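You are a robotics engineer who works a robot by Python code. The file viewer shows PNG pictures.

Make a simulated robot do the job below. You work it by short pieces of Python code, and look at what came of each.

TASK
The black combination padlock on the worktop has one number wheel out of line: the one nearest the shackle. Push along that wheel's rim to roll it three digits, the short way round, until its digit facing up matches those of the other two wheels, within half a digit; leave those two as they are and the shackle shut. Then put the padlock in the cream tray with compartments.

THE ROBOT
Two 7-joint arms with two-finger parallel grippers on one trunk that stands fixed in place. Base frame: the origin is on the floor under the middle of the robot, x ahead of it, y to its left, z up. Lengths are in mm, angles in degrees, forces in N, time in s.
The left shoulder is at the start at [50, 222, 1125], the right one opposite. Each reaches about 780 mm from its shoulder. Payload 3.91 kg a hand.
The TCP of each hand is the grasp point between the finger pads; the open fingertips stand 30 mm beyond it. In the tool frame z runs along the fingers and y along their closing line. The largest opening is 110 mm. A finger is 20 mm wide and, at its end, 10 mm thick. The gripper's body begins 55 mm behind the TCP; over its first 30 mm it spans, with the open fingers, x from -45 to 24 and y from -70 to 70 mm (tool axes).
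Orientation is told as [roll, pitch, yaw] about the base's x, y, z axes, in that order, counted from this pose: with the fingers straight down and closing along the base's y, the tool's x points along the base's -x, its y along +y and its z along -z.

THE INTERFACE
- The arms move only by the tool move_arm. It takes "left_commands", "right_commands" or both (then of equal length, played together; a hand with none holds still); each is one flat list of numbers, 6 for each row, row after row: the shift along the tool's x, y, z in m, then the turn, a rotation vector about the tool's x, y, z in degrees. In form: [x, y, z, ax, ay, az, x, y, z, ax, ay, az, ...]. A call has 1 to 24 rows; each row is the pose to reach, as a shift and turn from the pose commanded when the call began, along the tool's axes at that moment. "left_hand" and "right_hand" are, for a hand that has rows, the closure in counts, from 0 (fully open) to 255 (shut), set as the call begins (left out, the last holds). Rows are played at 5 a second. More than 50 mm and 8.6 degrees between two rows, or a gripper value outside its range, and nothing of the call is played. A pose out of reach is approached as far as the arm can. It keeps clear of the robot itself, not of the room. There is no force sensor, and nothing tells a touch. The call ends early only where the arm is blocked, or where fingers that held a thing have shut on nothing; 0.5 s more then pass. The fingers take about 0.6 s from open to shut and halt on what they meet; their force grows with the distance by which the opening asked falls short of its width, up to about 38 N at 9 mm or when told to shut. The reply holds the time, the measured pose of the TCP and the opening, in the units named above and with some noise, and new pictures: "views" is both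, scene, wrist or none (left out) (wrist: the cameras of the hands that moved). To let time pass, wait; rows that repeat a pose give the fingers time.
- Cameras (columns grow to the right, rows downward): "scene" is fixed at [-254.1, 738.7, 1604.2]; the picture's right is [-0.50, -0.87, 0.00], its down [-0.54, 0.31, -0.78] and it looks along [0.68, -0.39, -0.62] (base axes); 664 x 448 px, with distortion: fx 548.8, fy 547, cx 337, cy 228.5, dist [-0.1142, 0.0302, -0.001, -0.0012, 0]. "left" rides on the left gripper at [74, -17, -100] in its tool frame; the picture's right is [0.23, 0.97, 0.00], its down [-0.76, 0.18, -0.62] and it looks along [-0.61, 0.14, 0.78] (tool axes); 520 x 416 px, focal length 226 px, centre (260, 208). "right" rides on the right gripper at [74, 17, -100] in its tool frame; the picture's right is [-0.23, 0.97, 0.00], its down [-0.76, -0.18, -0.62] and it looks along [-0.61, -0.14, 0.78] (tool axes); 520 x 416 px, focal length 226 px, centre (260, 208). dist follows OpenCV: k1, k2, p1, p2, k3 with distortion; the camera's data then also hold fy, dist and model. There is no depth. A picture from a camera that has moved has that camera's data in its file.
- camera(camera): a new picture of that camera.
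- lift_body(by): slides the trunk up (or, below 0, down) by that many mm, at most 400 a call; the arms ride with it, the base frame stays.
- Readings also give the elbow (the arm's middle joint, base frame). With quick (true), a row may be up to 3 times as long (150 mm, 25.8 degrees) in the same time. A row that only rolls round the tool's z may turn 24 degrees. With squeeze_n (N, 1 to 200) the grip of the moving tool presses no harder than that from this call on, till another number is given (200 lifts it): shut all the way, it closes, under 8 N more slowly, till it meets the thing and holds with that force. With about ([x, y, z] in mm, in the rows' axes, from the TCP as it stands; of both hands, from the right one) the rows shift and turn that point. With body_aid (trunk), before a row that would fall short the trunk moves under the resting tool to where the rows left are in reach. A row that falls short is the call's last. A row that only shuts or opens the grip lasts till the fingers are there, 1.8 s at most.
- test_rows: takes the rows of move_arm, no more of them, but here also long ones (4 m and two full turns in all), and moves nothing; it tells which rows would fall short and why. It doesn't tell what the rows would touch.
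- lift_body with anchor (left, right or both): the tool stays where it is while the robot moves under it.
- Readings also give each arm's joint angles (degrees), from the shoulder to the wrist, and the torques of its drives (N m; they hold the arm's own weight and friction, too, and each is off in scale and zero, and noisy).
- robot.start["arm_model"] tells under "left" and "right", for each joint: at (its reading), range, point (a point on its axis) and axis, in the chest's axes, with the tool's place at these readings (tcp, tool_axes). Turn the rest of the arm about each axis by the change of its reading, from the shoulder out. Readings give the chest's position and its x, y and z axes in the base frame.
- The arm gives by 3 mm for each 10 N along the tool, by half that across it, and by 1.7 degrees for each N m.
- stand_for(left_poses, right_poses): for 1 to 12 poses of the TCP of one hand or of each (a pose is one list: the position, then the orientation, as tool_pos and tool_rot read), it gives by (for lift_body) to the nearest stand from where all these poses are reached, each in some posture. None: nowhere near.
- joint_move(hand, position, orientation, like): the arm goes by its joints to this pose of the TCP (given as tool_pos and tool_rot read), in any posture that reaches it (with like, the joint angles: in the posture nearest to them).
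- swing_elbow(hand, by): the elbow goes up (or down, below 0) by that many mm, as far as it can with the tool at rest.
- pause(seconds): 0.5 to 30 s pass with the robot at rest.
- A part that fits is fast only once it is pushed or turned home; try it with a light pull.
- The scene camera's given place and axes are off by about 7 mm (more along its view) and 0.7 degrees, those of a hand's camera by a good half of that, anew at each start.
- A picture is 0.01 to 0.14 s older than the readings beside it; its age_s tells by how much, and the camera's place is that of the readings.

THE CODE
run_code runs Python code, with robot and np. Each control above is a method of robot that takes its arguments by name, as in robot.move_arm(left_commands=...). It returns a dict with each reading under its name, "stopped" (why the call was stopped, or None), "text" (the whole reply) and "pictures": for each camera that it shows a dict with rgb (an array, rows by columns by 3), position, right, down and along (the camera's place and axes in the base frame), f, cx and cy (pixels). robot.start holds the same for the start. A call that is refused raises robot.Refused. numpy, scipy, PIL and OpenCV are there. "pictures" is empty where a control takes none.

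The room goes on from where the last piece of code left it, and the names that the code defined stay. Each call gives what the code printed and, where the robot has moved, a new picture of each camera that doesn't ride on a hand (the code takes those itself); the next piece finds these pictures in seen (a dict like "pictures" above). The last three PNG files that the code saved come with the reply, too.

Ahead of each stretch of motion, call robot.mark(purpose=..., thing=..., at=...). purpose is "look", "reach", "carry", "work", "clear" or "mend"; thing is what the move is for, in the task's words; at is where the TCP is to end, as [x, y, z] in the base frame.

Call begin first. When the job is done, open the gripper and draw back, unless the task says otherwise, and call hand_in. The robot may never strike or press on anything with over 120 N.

Request:
begin()

```text
The code runs in /workdir/runs/start0.
time: 0.0
left_tool_pos: [387.4, 412.2, 1222.0]
left_tool_rot: [0.1, 0.0, 0.0]
left_opening: 110.0
left_joint angles: [-12.3, 133.2, 25.0, 77.5, 130.5, -104.5, 7.4]
left_joint torques: [7.17, 8.74, 4.84, -3.11, -0.1, 0.01, -0.01]
left_elbow: [112.0, 433.6, 1327.2]
right_tool_pos: [339.9, 38.4, 1195.9]
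right_tool_rot: [0.0, 0.0, -0.1]
right_opening: 109.8
right_joint angles: [116.1, 3.5, -69.3, 81.9, -65.0, 113.7, -91.4]
right_joint torques: [10.77, 1.72, 5.1, -2.04, 0.02, 0.04, -0.03]
right_elbow: [316.4, -220.1, 1263.7]
trunk travel left (down, up): [-367.0, 115.0]
chest position: [0.6, -0.0, 1124.4]
chest axes: [[1.0, 0.0004, 0.0], [-0.0004, 1.0, 0.0], [0.0, 0.0, 1.0]]
at 0 s; pictures: scene
```

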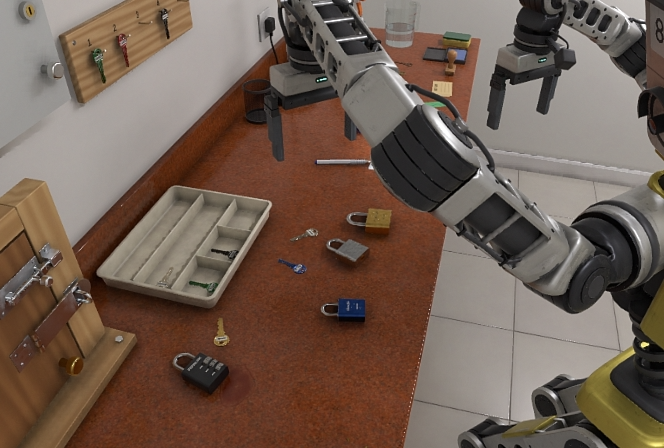

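```python
from PIL import Image
import cv2
print(robot.start.keys())
print(robot.start['arm_model'])
P={}
for c in ['scene','left','right']:
    r=robot.camera(camera=c)
    p=r['pictures'][c]; P[c]=p
    print(c,{k:v for k,v in p.items() if k!='rgb'})
    
im=Image.fromarray(P['scene']['rgb'])
im.crop((150,320,270,420)).resize((960,800),Image.BICUBIC).save('a.png')
Image.fromarray(P['left']['rgb']).resize((1040,832),Image.BICUBIC).save('l.png')
Image.fromarray(P['right']['rgb']).resize((1040,832),Image.BICUBIC).save('r.png')
```

```text
dict_keys(['stopped', 'text', 'time', 'left_tool_pos', 'left_tool_rot', 'left_opening', 'left_joint angles', 'left_joint torques', 'left_elbow', 'right_tool_pos', 'right_tool_rot', 'right_opening', 'right_joint angles', 'right_joint torques', 'right_elbow', 'trunk travel left (down, up)', 'chest position', 'chest axes', 'pictures', 'arm_model'])
{'left': {'at': [-12.27, 133.18, 25.04, 77.51, 130.54, -104.54, 7.45], 'range': [[-66.0, 170.0], [-23.0, 147.0], [-147.0, 147.0], [2.0, 144.0], [-164.0, 164.0], [-115.0, 115.0], [-172.0, 172.0]], 'point': [[50.0, 157.8, 0.0], [50.0, 222.2, 0.0], [63.0, 287.3, 59.7], [112.3, 433.5, 201.2], [199.5, 437.4, 236.9], [387.5, 412.9, 286.1], [387.5, 412.9, 231.1]], 'axis': [[0.0, -1.0, 0.0], [0.9771, 0.0, -0.2126], [-0.1454, -0.7292, -0.6686], [0.2732, 0.62, -0.7355], [-0.9599, 0.1251, -0.2511], [-0.1292, -0.9916, -0.0001], [-0.0001, -0.0001, 1.0]], 'slides': [False, False, False, False, False, False, False], 'tcp': [387.5, 413.0, 96.1], 'tool_axes': [[-1.0, -0.0004, -0.0001], [-0.0004, 1.0, 0.0001], [0.0001, 0.0001, -1.0]]}, 'right': {'at': [116.11, 3.45, -69.26, 81.85, -65.05, 113.67, -91.43], 'range': [[-66.0, 170.0], [-23.0, 147.0], [-147.0, 147.0], [2.0, 144.0], [-164.0, 164.0], [-115.0, 115.0], [-172.0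, 172.0]], 'point': [[50.0, -157.8, 0.0], [50.0, -222.2, 0.0], [130.0, -227.6, 39.2], [314.6, -221.5, 137.6], [334.8, -140.9, 182.3], [339.2, 38.4, 261.0], [339.2, 38.4, 206.0]], 'axis': [[0.0, -1.0, 0.0], [0.4401, 0.0, -0.8979], [0.8963, -0.0602, 0.4393], [-0.4307, -0.3535, 0.8304], [0.0228, 0.9156, 0.4015], [-0.9997, 0.0249, 0.0001], [-0.0001, 0.0, -1.0]], 'slides': [False, False, False, False, False, False, False], 'tcp': [339.2, 38.4, 71.0], 'tool_axes': [[-1.0, -0.0001, 0.0001], [-0.0001, 1.0, 0.0], [-0.0001, 0.0, -1.0]]}}
scene {'position': array([-254.1,  738.7, 1604.2]), 'right': array([-0.4976, -0.8674,  0.    ]), 'down': array([-0.5407,  0.3102, -0.7819]), 'along': array([ 0.6782, -0.3891, -0.6234]), 'f': 548.8, 'cx': 337.0, 'cy': 228.5, 'fy': 547.0, 'dist': array([-0.1142,  0.0302, -0.001 , -0.0012,  0.    ]), 'model': 'radial', 'age_s': 0.058}
left {'position': array([ 314.6,  397.1, 1321.4]), 'right': array([-0.2281,  0.9737, -0.0024]), 'down': array([0.7615, 0.1799, 0.6227]), 'along': array([ 0.6067,  0.1402, -0.7825]), 'f': 225.5, 'cx': 260.0, 'cy': 208.0, 'age_s': 0.021}
right {'position': array([ 266.6,   55.3, 1295.8]), 'right': array([2.257e-01, 9.742e-01, 3.000e-04]), 'down': array([ 0.762 , -0.1767,  0.623 ]), 'along': array([ 0.607 , -0.1403, -0.7822]), 'f': 225.5, 'cx': 260.0, 'cy': 208.0, 'age_s': 0.025}
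at 0 s; pictures: a.png, l.png, r.png
```

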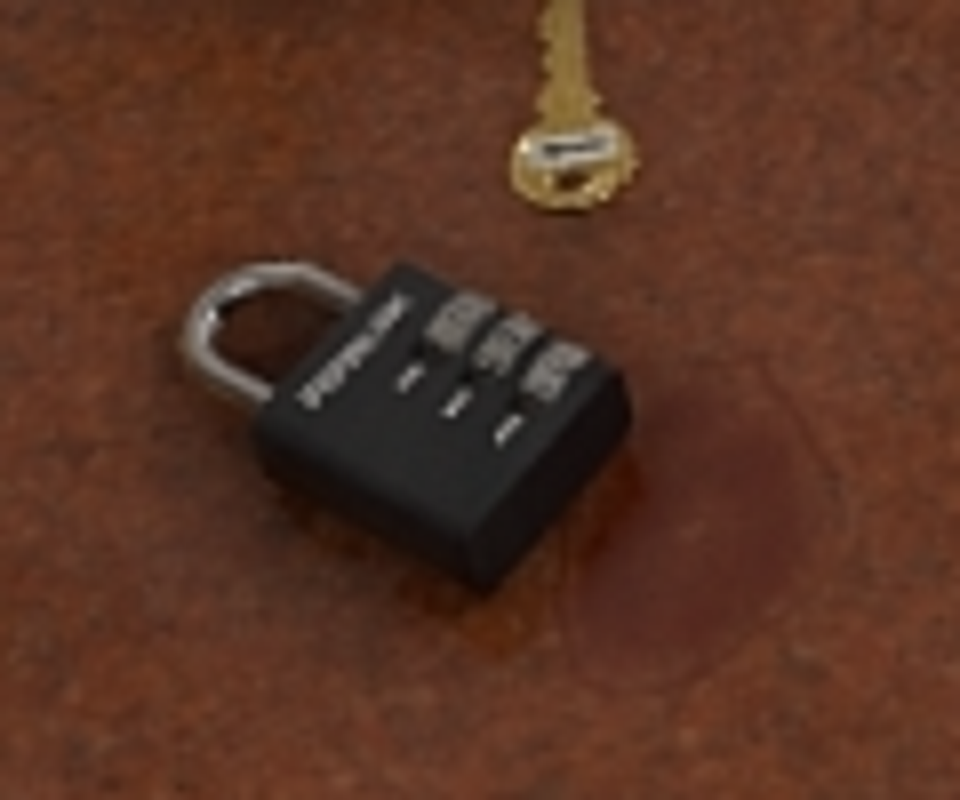

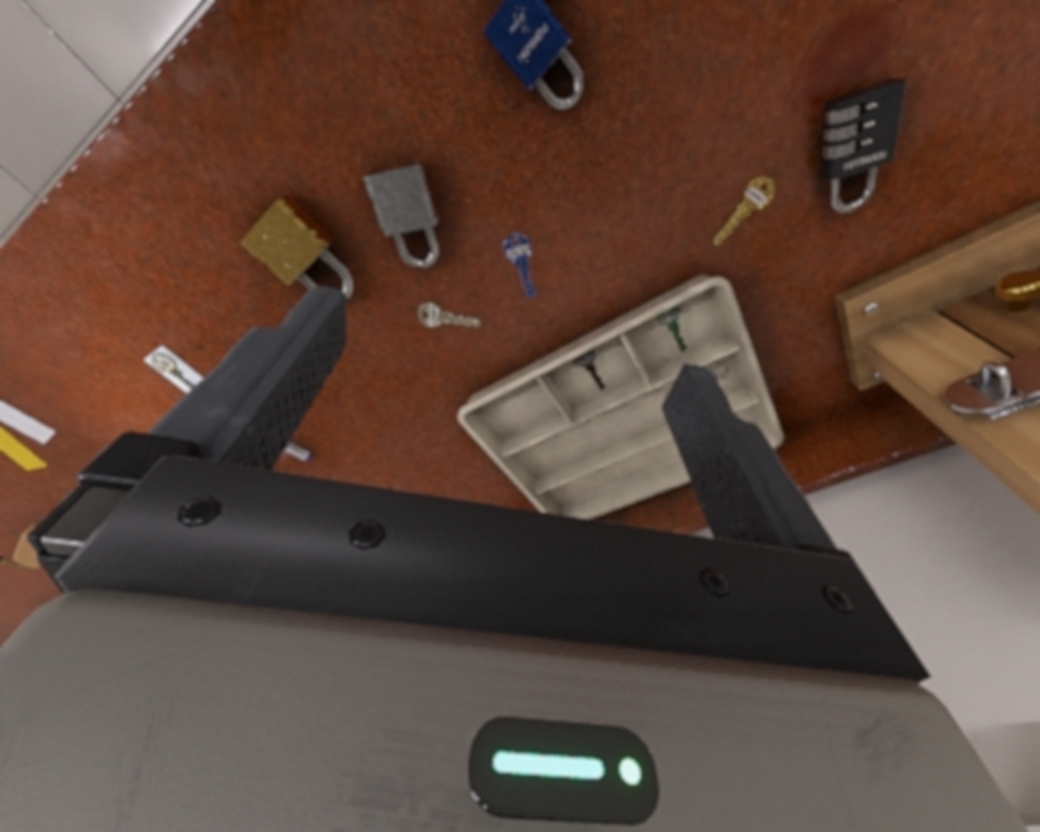

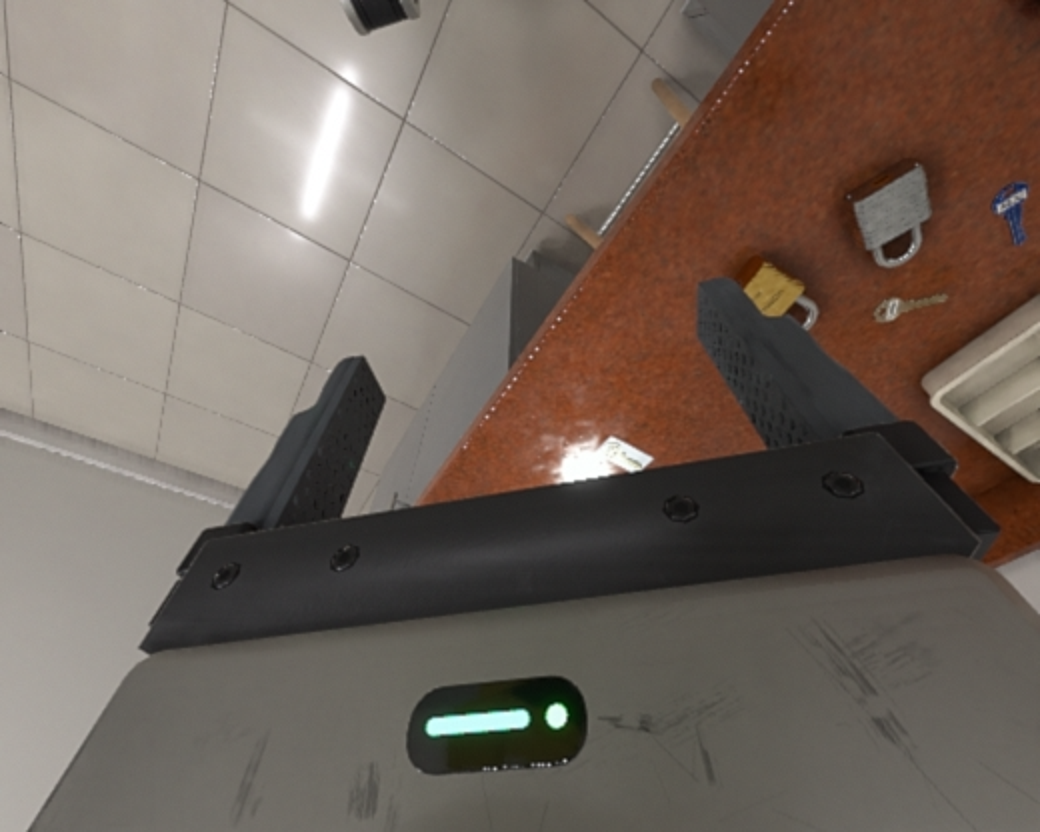

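```python
from scipy.spatial.transform import Rotation as Rot
def ray(p,uv):
    K=np.array([[p['f'],0,p['cx']],[0,p.get('fy',p['f']),p['cy']],[0,0,1.]])
    d=np.array(p.get('dist',np.zeros(5)),float)
    x,y=cv2.undistortPoints(np.array([[uv]],float),K,d)[0,0]
    v=x*np.array(p['right'])+y*np.array(p['down'])+np.array(p['along'])
    return np.array(p['position'],float),v/np.linalg.norm(v)
def proj(p,X):
    X=np.atleast_2d(X)-p['position']
    c=np.c_[X@p['right'],X@p['down'],X@p['along']]
    K=np.array([[p['f'],0,p['cx']],[0,p.get('fy',p['f']),p['cy']],[0,0,1.]])
    d=np.array(p.get('dist',np.zeros(5)),float)
    return cv2.projectPoints(c,np.zeros(3),np.zeros(3),K,d)[0][:,0]
def tri(*obs):
    A=np.zeros((3,3));b=np.zeros(3);R=[ray(p,uv) for p,uv in obs]
    for o,v in R:
        M=np.eye(3)-np.outer(v,v);A+=M;b+=M@o
    X=np.linalg.solve(A,b)
    return X,[round(float(np.linalg.norm(np.cross(X-o,v))),1) for o,v in R]
def onz(p,uv,z):
    o,v=ray(p,uv);return o+v*(z-o[2])/v[2]
def crop(p,box,s,name):
    rgb=p['rgb'] if isinstance(p,dict) else p
    im=Image.fromarray(np.clip(rgb,0,255).astype(np.uint8)).crop(box);im=im.resize((im.width*s,im.height*s),Image.BICUBIC);im.save(name)
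def avg(cam,n=8):
    ps=[robot.camera(camera=cam)['pictures'][cam] for i in range(n)]
    q=dict(ps[-1]);q['rgb']=np.mean([p['rgb'].astype(float) for p in ps],0)
    for k in ['position','right','down','along']: q[k]=np.mean([p[k] for p in ps],0)
    return q
np.set_printoptions(precision=2,suppress=True)
S0=avg('scene');L0=avg('left');R0=avg('right')
print('gold key head',tri((S0,(221.2,340.5)),(L0,(380,95.5))))
print('gold key tip',tri((S0,(220,317.5)),(L0,(357.5,122))))
print('blue key tip',tri((S0,(278,260)),(L0,(266,148)),(R0,(510,122))))
print('silver key tip',tri((S0,(289,240)),(L0,(240,162)),(R0,(473,148))))
crop(S0,(80,170,400,420),4,'a.png')
crop(L0,(340,20,480,140),8,'l.png')
crop(L0,(210,120,410,270),6,'r.png')
```

```text
gold key head (array([353.42, 614.39, 898.1 ]), [3.0, 3.0])
gold key tip (array([402.32, 598.05, 899.18]), [3.2, 3.2])
blue key tip (array([488.27, 447.45, 898.98]), [3.3, 4.0, 1.0])
silver key tip (array([528.86, 402.94, 899.54]), [2.1, 4.5, 3.4])
at 0 s; pictures: a.png, l.png, r.png
```

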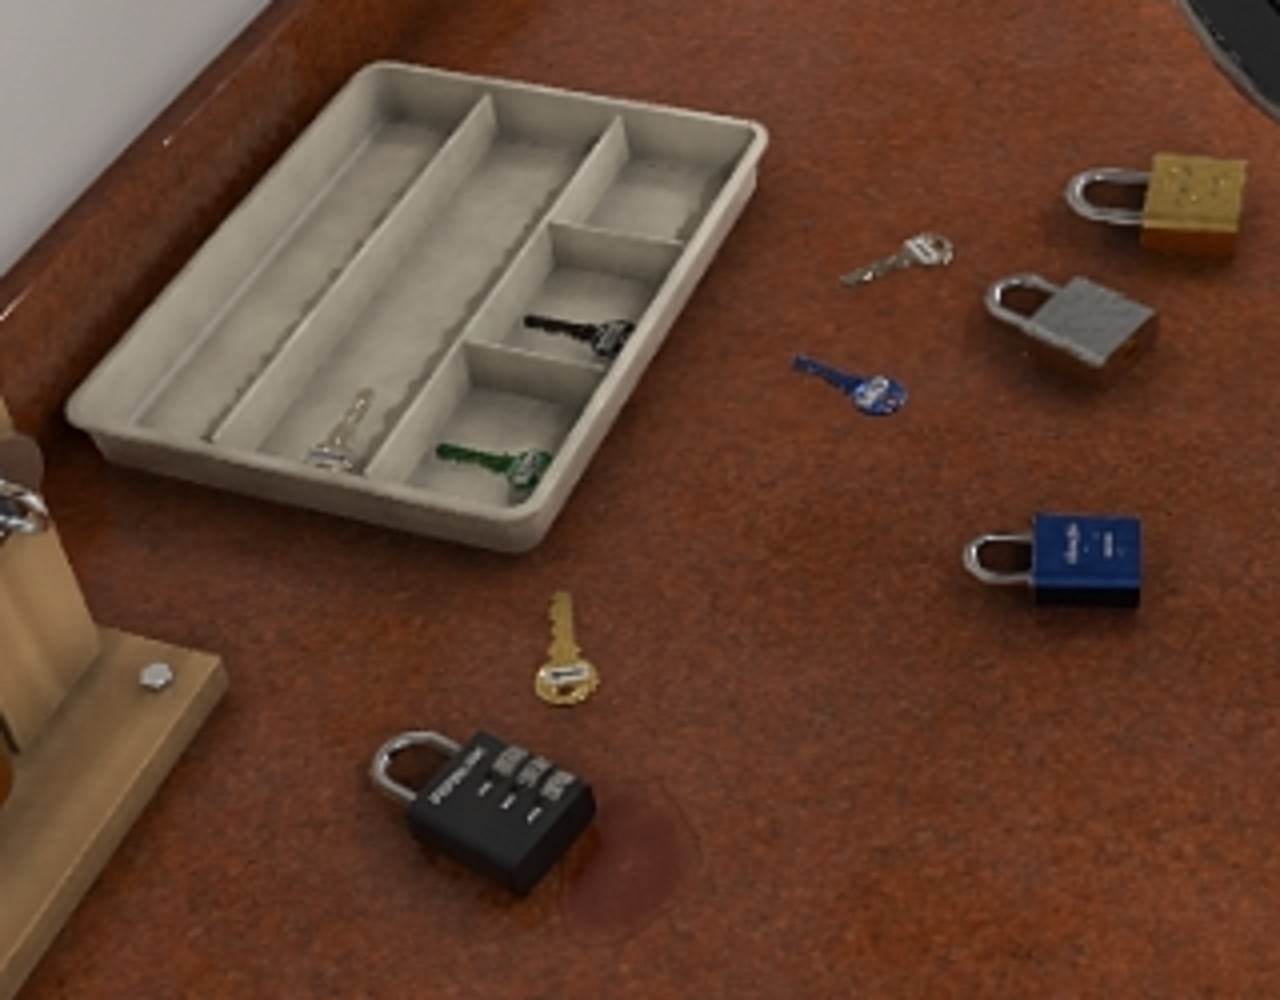

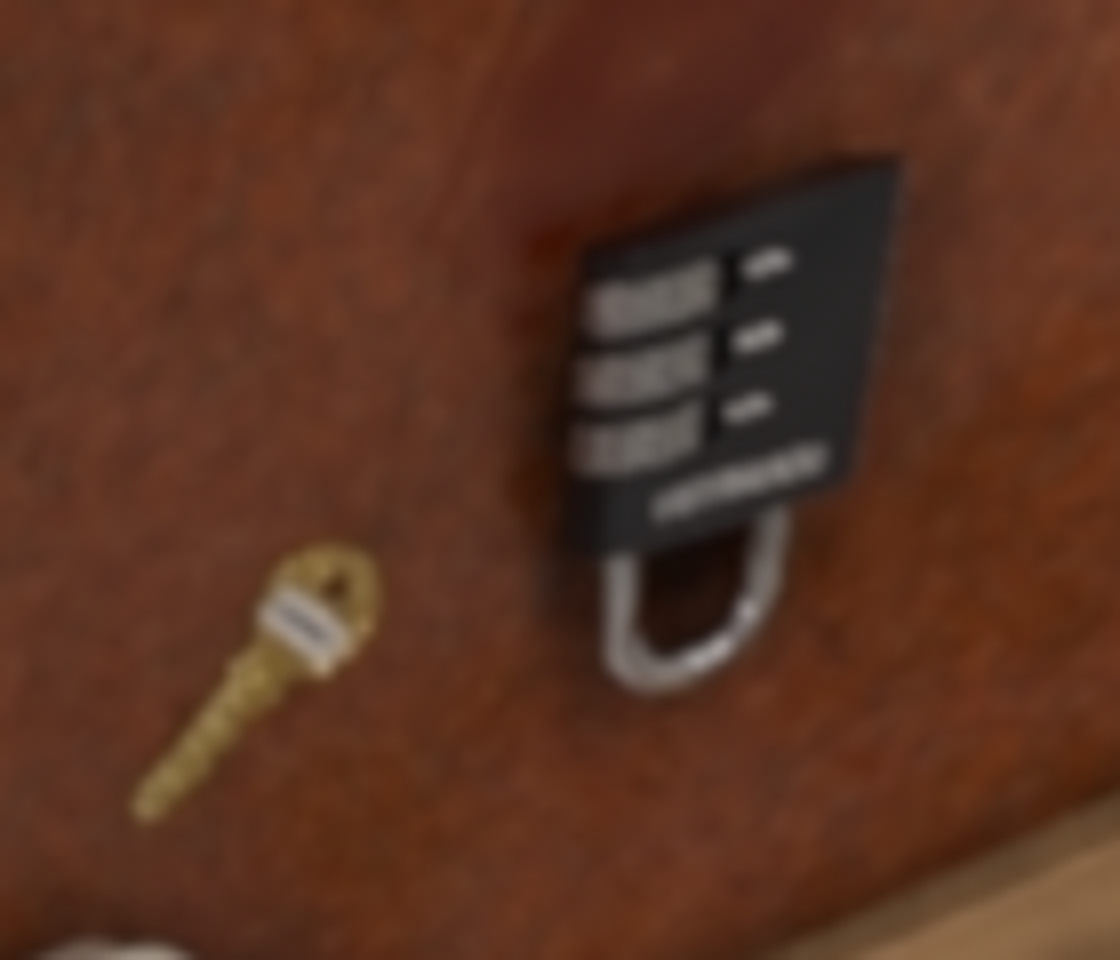

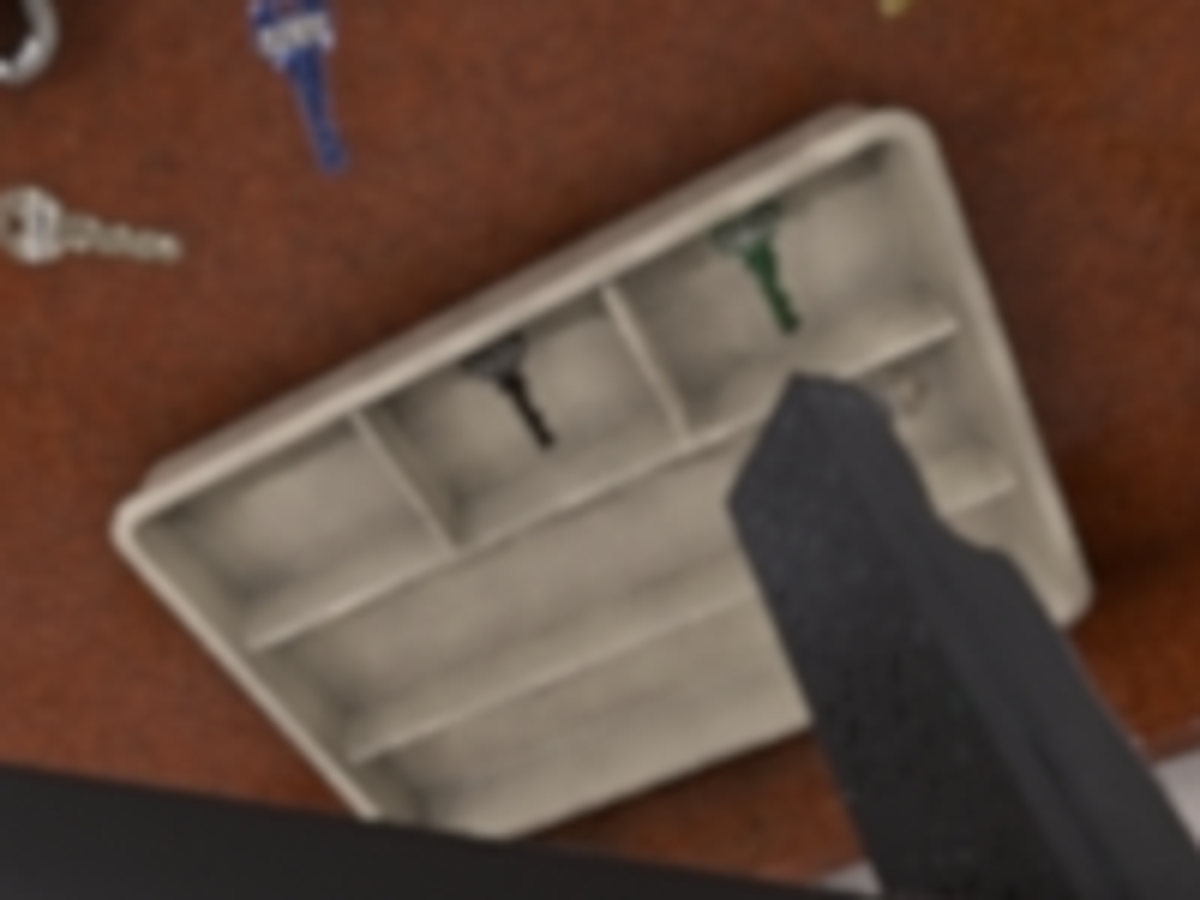

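```python
def s4(u,v): return (80+(u+.5)/4-.5,170+(v+.5)/4-.5)
def s8(u,v): return (150+(u+.5)/8-.5,320+(v+.5)/8-.5)
def l8(u,v): return (340+(u+.5)/8-.5,20+(v+.5)/8-.5)
def l6(u,v): return (210+(u+.5)/6-.5,120+(v+.5)/6-.5)
for n,a,b in [('m1',(410,378),(746,408)),('m2',(456,404),(756,335)),('m3',(508,430),(766,262)),('c shackle,plain',(255,432),(850,482)),('c bottom plain',(475,540),(902,160)),('c bottom wheel',(622,368),(600,262)),('c shackle wheel',(402,260),(605,553)),('shackle tip',(215,295),(680,678))]:
    print(n,tri((S0,s8(*a)),(L0,l8(*b))),onz(L0,l8(*b),920),onz(S0,s8(*a),920))
for n,a,b in [('t1',(530,520),(912,118)),('t2',(765,128),(115,525)),('t3',(68,412),(1090,608)),('d1',(622,117),(250,645)),('d2',(489,95),(352,757)),('d1b',(366,470),(955,322)),('d2b',(212,438),(1012,484)),('x1',(551,223),(452,552)),('x2',(468,342),(686,442))]:
    print(n,tri((S0,s4(*a)),(L0,l6(*b))))
print('stand corner',tri((S0,s4(220,657)),(L0,(421,150))))
print('bolt',tri((S0,s4(155,676)),(L0,(435.5,154))))
print('knob',tri((S0,(72,366)),(L0,(512,142))))
print('stand edge',onz(S0,(66,447),915))
print('table edge',onz(S0,(405,447),898),onz(S0,(446,220),898))
def ortho(p,x0,x1,y0,y1,z,s=1):
    # picture: up=+x, left=+y
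    xs=np.arange(x1,x0,-1/s);ys=np.arange(y1,y0,-1/s)
    Y,X=np.meshgrid(ys,xs)
    uv=proj(p,np.c_[X.ravel(),Y.ravel(),np.full(X.size,z)]).reshape(*X.shape,2).astype(np.float32)
    return cv2.remap(p['rgb'].astype(np.float32),uv[...,0],uv[...,1],cv2.INTER_CUBIC)
Image.fromarray(np.clip(ortho(S0,50,800,200,950,900,1.3),0,255).astype(np.uint8)).save('a.png')
crop(S0,(0,0,664,448),2,'l.png')
```

```text
m1 (array([301.93, 664.17, 917.74]), [2.5, 2.5]) [303.49 664.99 920.  ] [297.73 662.9  920.  ]
m2 (array([291.5 , 658.26, 917.56]), [2.1, 2.1]) [292.89 658.68 920.  ] [287.57 657.21 920.  ]
m3 (array([281.11, 651.86, 917.58]), [2.5, 2.5]) [282.74 652.62 920.  ] [276.97 650.6  920.  ]
c shackle,plain (array([307.66, 694.71, 914.14]), [3.1, 3.1]) [309.62 693.36 920.  ] [299.88 693.25 920.  ]
c bottom plain (array([262.13, 666.12, 915.41]), [2.8, 2.8]) [264.29 665.7  920.  ] [256.18 664.81 920.  ]
c bottom wheel (array([288.11, 626.02, 911.83]), [1.8, 1.8]) [289.67 623.05 920.  ] [280.14 626.2  920.  ]
c shackle wheel (array([330.5 , 655.29, 916.78]), [1.8, 1.8]) [331.47 654.86 920.  ] [326.03 654.64 920.  ]
shackle tip (array([347.66, 690.58, 908.97]), [2.5, 2.5]) [348.38 685.07 920.  ] [335.54 689.93 920.  ]
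t1 (array([419.61, 602.54, 931.81]), [4.9, 4.9])
t2 (array([623.24, 397.49, 936.22]), [3.1, 3.1])
t3 (array([578.16, 763.17, 937.52]), [1.8, 1.8])
d1 (array([671.2 , 457.85, 935.35]), [2.6, 2.6])
d2 (array([723.35, 512.71, 936.9 ]), [2.0, 2.0])
d1b (array([481.25, 653.57, 931.33]), [1.8, 1.8])
d2b (array([536.85, 708.64, 930.18]), [1.7, 1.7])
x1 (array([610.41, 521.2 , 931.09]), [3.6, 3.6])
x2 (array([545.2 , 586.59, 929.77]), [3.4, 3.4])
stand corner (array([421.12, 737.08, 913.65]), [0.7, 0.7])
bolt (array([419.74, 763.88, 919.06]), [1.6, 1.6])
knob (array([361.89, 836.62, 958.06]), [1.6, 1.6])
stand edge [259.83 875.22 915.  ]
table edge [ 41.4  459.65 898.  ] [424.43  83.46 898.  ]
at 0 s; pictures: a.png, l.png
```

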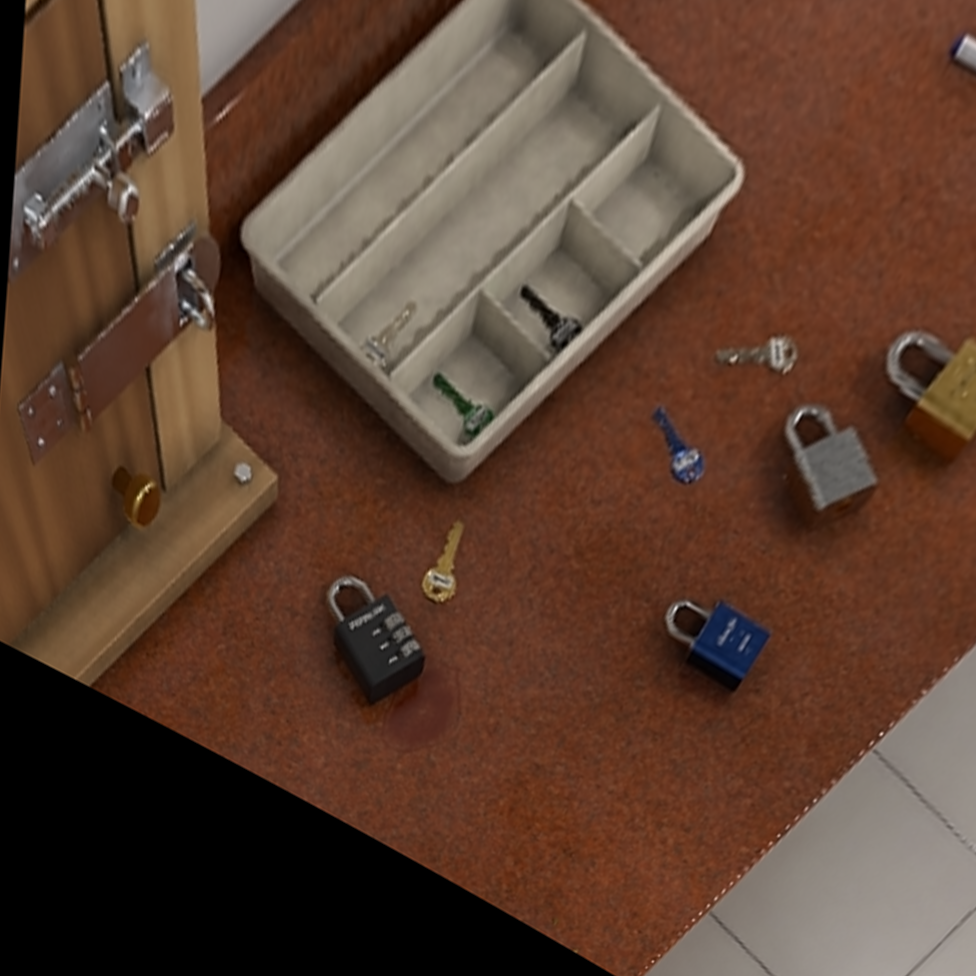

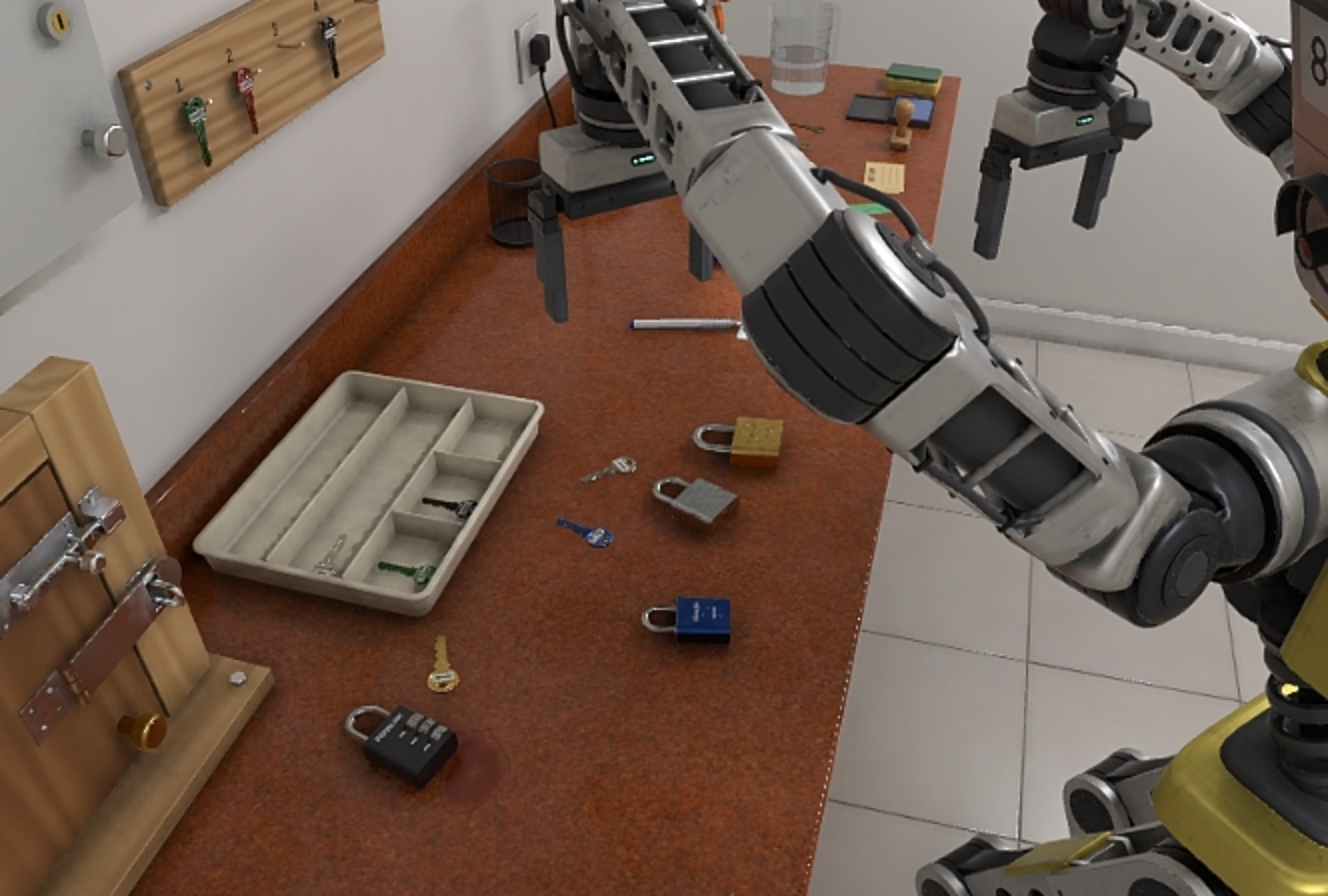

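```python
RB=np.diag([-1.,1,-1])
def Rm(rpy): return Rot.from_euler('xyz',rpy,degrees=True).as_matrix()@RB
def meas(n=10,h='left'):
    rs=[robot.camera(camera=h) for i in range(n)]
    return np.mean([r[h+'_tool_pos'] for r in rs],0),np.mean([r[h+'_tool_rot'] for r in rs],0),np.mean([r[h+'_joint torques'] for r in rs],0),np.std([r[h+'_tool_pos'] for r in rs],0),np.std([r[h+'_joint torques'] for r in rs],0)
r=robot.camera(camera='left');print(r['text'])
try:
    m=meas(20);print(m)
except Exception as e: print(e)
crop(R0,(100,160,220,280),8,'a.png')
crop(R0,(330,120,450,240),8,'r.png')
crop(S0,(470,30,590,140),8,'l.png')
print(robot.stand_for(left_poses=[[320,655,950,0,0,31],[600,600,935,0,0,45],[600,600,935,0,0,-45],[600,470,935,0,0,45]])['text'])
```

```text
taken
'left_tool_pos'
by: None
at 0 s; pictures: scene, a.png, r.png, l.png
```

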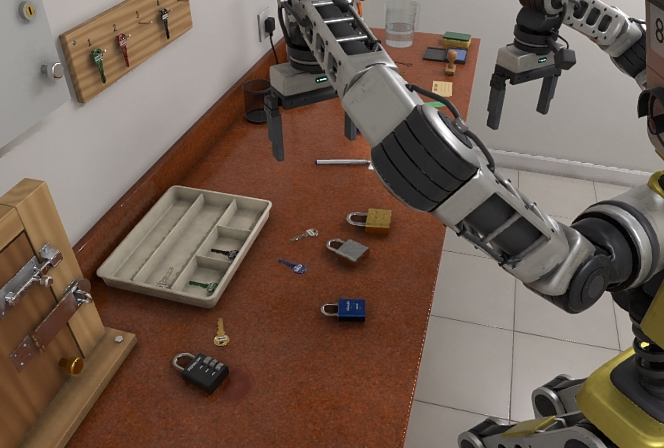

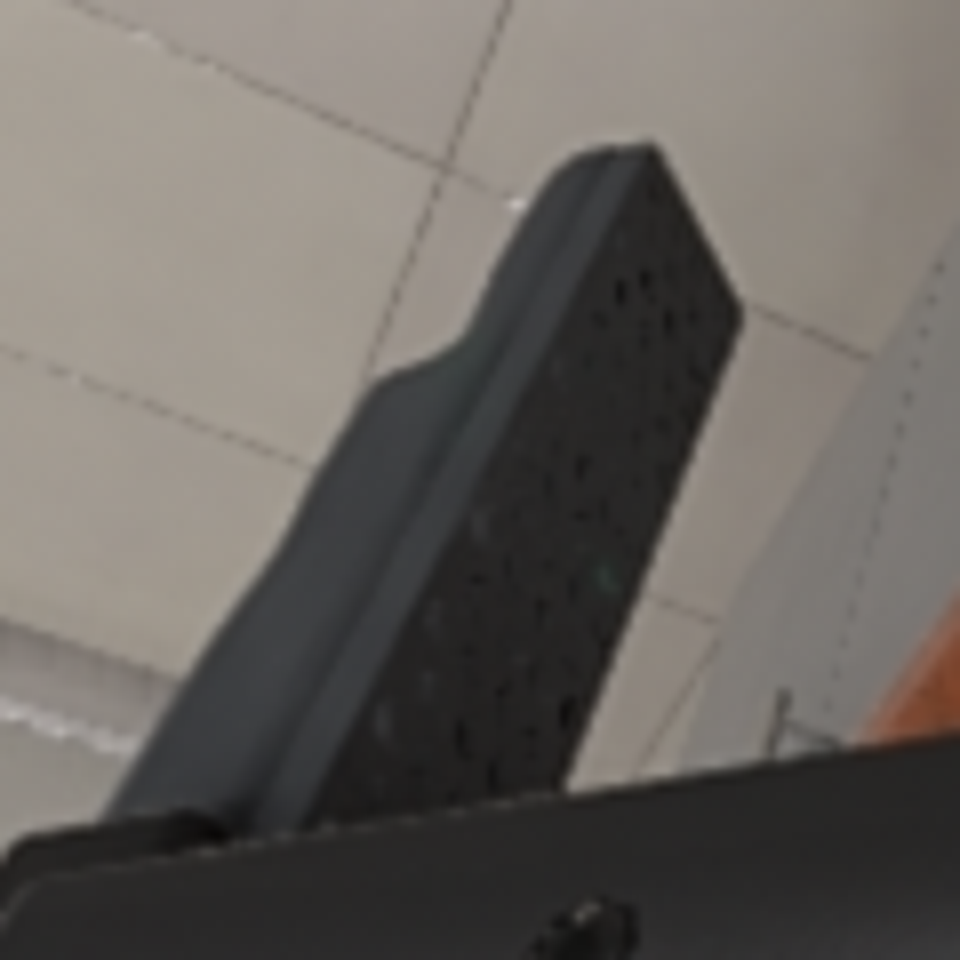

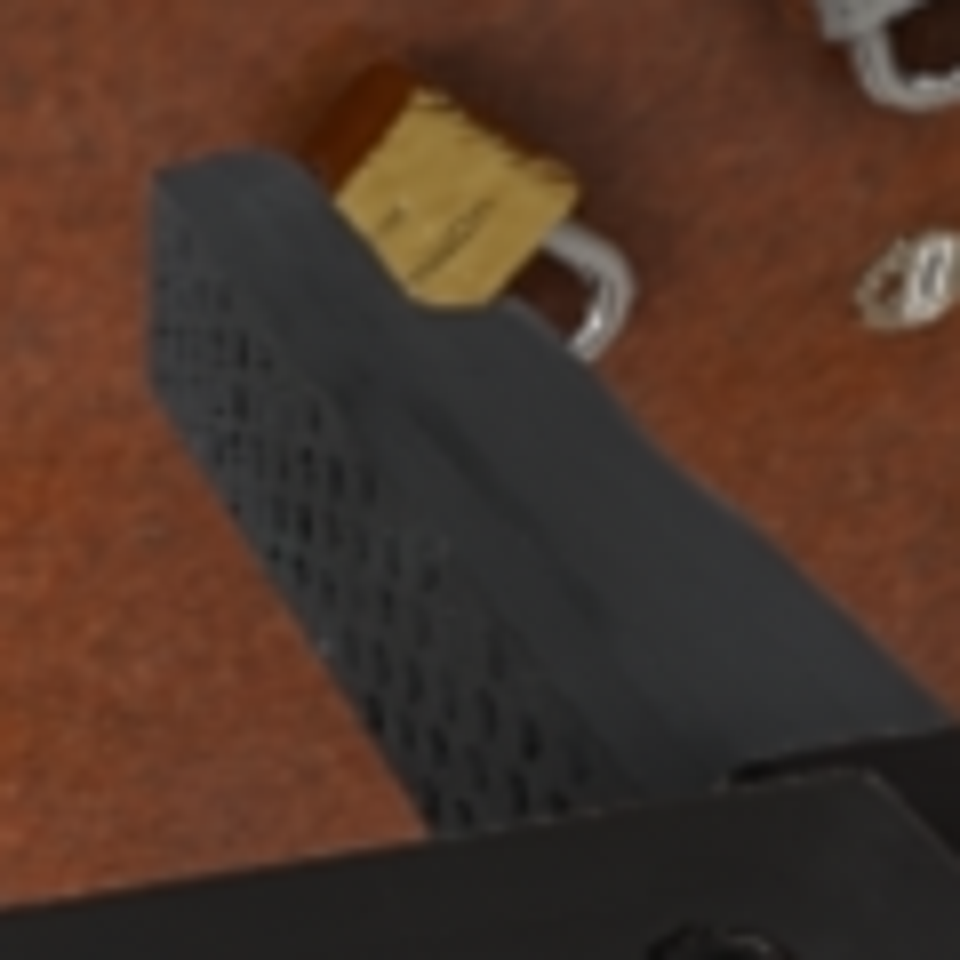

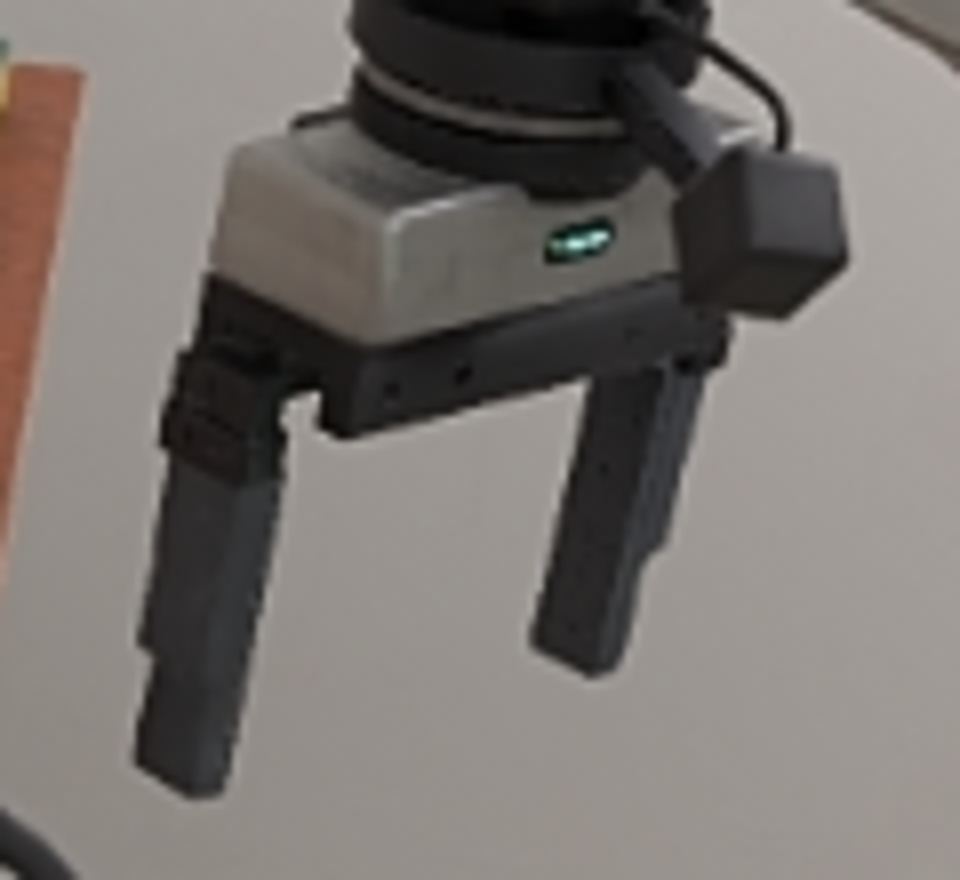

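```python
for q in [[320,655,950,0,0,31],[320,655,930,0,0,31],[320,655,950,0,0,121],[320,655,950,0,0,-59],[600,600,940,0,0,45],[560,630,940,0,0,-45],[600,470,940,0,0,45],[600,470,940,0,0,-45],[580,600,940,0,-20,45],[590,590,940,15,0,-45],[590,590,940,25,0,-45],[480,590,940,0,0,45]]:
    print(q,robot.stand_for(left_poses=[q])['text'])
cmdP=np.array(robot.start['left_tool_pos'],float);cmdR=Rm([0,0,0])
def rows_for(poses):
    out=[]
    for p,R in poses:
        out+=list(cmdR.T@(np.array(p)-cmdP)/1000)+list(Rot.from_matrix(cmdR.T@R).as_rotvec(degrees=True))
    return [float(x) for x in out]
def line(p1,R1,n,p0=None,R0_=None,ease=True):
    p0=cmdP if p0 is None else np.array(p0,float);Ra=cmdR if R0_ is None else R0_
    rv=Rot.from_matrix(Ra.T@R1).as_rotvec();o=[]
    for i in range(1,n+1):
        t=i/n
        if ease: t=0.5*t+0.5*(t*t*(3-2*t))
        o.append((p0+(np.array(p1)-p0)*t,Ra@Rot.from_rotvec(rv*t).as_matrix()))
    return o
print(robot.test_rows(left_commands=rows_for(line([325,660,990],Rm([0,0,31]),10)+[([320,655,950],Rm([0,0,31]))]))['text'])
```

```text
[320, 655, 950, 0, 0, 31] by: 0.0
[320, 655, 930, 0, 0, 31] by: 0.0
[320, 655, 950, 0, 0, 121] by: 0.0
[320, 655, 950, 0, 0, -59] by: 0.0
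[600, 600, 940, 0, 0, 45] by: None
[560, 630, 940, 0, 0, -45] by: None
[600, 470, 940, 0, 0, 45] by: None
[600, 470, 940, 0, 0, -45] by: None
[580, 600, 940, 0, -20, 45] by: None
[590, 590, 940, 15, 0, -45] by: None
[590, 590, 940, 25, 0, -45] by: None
[480, 590, 940, 0, 0, 45] by: None
every row is in reach
at 0 s; pictures: scene
```

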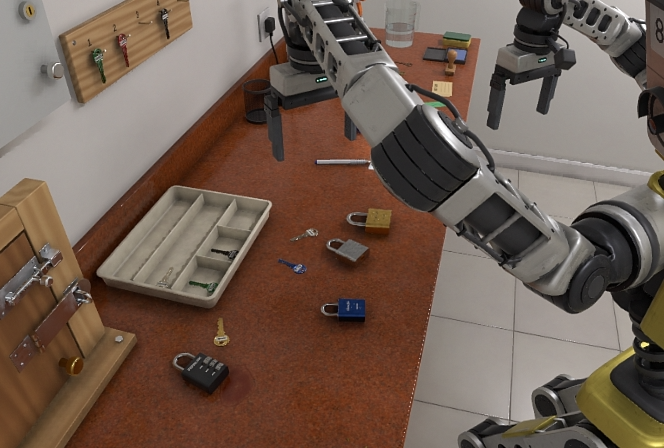

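```python
for q in [[595,560,930,0,-25,45],[595,560,930,0,-30,45],[595,560,930,0,-35,45],[595,560,930,0,-40,45],[570,585,930,0,-28,45],[570,585,930,0,-32,45]]:
    print(q,robot.stand_for(left_poses=[q])['text'])
path=line([312,657,1000],Rm([0,0,121]),12)+[([312,657,948],Rm([0,0,121])),([312,657,980],Rm([0,-15,121])),([315,655,930],Rm([0,-33,121])),([330,650,1020],Rm([0,-33,115])),([450,620,1020],Rm([0,-33,80])),([590,565,1000],Rm([0,-33,45])),([590,565,932],Rm([0,-33,45]))]
print(robot.test_rows(left_commands=rows_for(path))['text'])
L0=avg('left',30)
crop(L0,(130,130,200,200),12,'a.png');crop(L0,(315,170,385,240),12,'l.png')
Rt=Rm([0,0,0])
for y in(-55,55):
  for x in (10,-10): print(x,y,proj(L0,cmdP+Rt@np.array([x,y,30])))
print(Rt.T@(L0['position']-cmdP),Rt.T@L0['right'],Rt.T@L0['down'],Rt.T@L0['along'])
print([robot.camera(camera='left')['pictures']['left']['position'] for i in range(4)])
```

```text
[595, 560, 930, 0, -25, 45] by: None
[595, 560, 930, 0, -30, 45] by: 0.0
[595, 560, 930, 0, -35, 45] by: 0.0
[595, 560, 930, 0, -40, 45] by: 0.0
[570, 585, 930, 0, -28, 45] by: 0.0
[570, 585, 930, 0, -32, 45] by: 0.0
every row is in reach
10 -55 [[170.88 140.68]]
-10 -55 [[171.24 169.82]]
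10 55 [[341.99 177.55]]
-10 55 [[329.45 201.13]]
[ 72.8 -15.1 -99.4] [0.23 0.97 0.  ] [-0.76  0.18 -0.62] [-0.61  0.14  0.78]
[array([ 314.6,  397.1, 1321.4]), array([ 314.6,  397.1, 1321.4]), array([ 314.6,  397.1, 1321.4]), array([ 314.6,  397.1, 1321.4])]
at 0 s; pictures: scene, a.png, l.png
```

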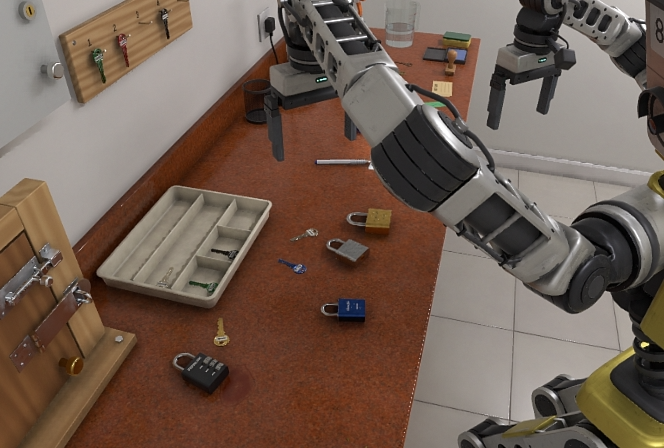

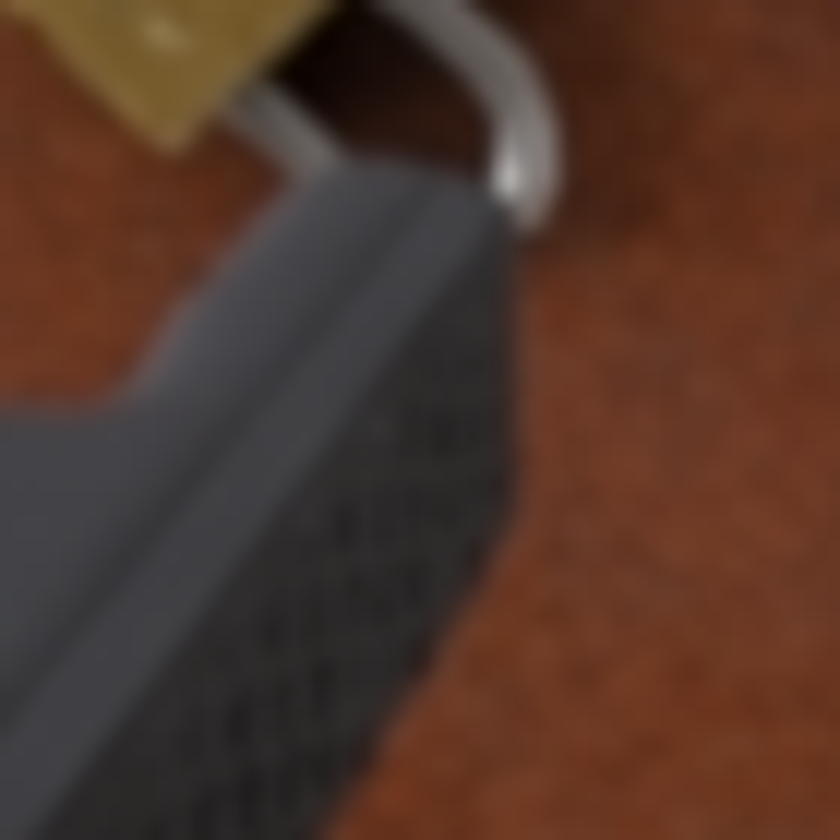

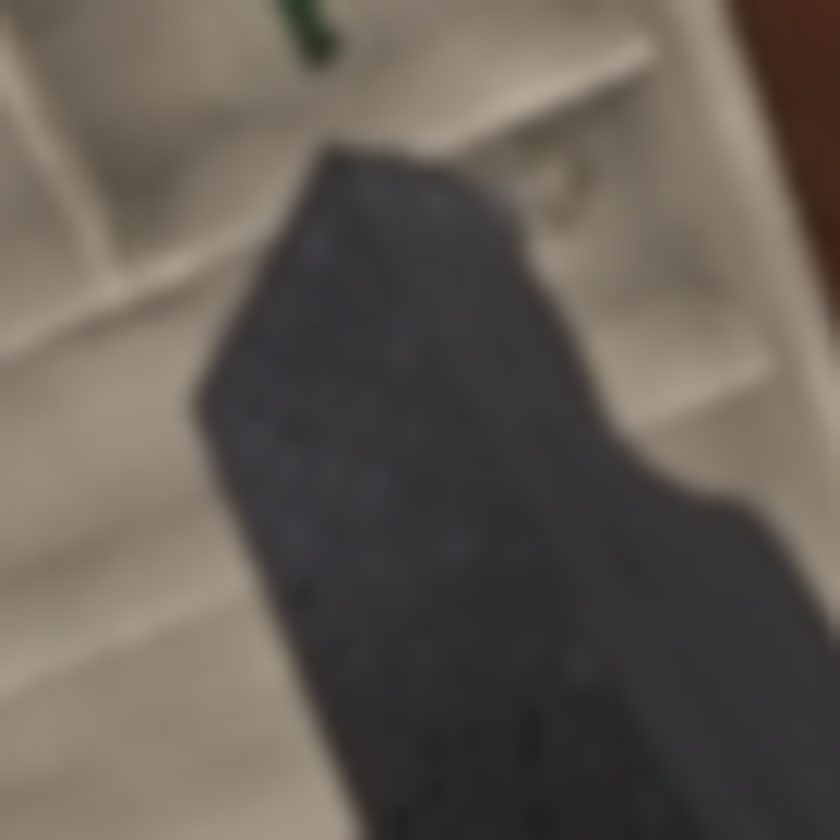

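```python
LOG=[]
def go(poses,**kw):
    global cmdP,cmdR
    r=robot.move_arm(left_commands=rows_for(poses),**kw)
    cmdP=np.array(poses[-1][0],float);cmdR=poses[-1][1]
    LOG.append((cmdP.copy(),cmdR.copy(),r))
    print('stopped',r['stopped'],'t',r['time'],'cmd',cmdP,'pos',r['left_tool_pos'],'rot',r['left_tool_rot'],'open',r['left_opening'])
    print('  q',r['left_joint angles'],'tau',r['left_joint torques'],'chest',r['chest position'])
    return r
robot.mark(purpose='reach',thing='number wheel nearest the shackle',at=[305,666,990])
try: r=go(line([305,666,990],Rm([0,0,121]),14))
except robot.Refused as e:
    print(e); r=go(line([305,666,990],Rm([0,0,121]),18))
L1=avg('left',30)
crop(L1,(0,0,520,416),2,'a.png')
c=proj(L1,[303,660,918])[0].astype(int);print(c,L1['position'])
crop(L1,(c[0]-70,c[1]-55,c[0]+70,c[1]+55),8,'l.png')
```

```text
row 4 steps farther than a row can; nothing moved
stopped None t 4.2 cmd [305. 666. 990.] pos [305.5, 668.3, 990.8] rot [-0.1, 0.2, 121.2] open 110.0
  q [0.8, 108.6, -19.8, 64.5, 115.3, -81.8, 90.4] tau [4.27, 14.51, 5.55, -2.55, 0.01, -0.02, -0.09] chest [-0.9, 0.9, 1124.4]
[270 142] [ 357.9  615.3 1091.6]
at 4 s; pictures: scene, a.png, l.png
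```

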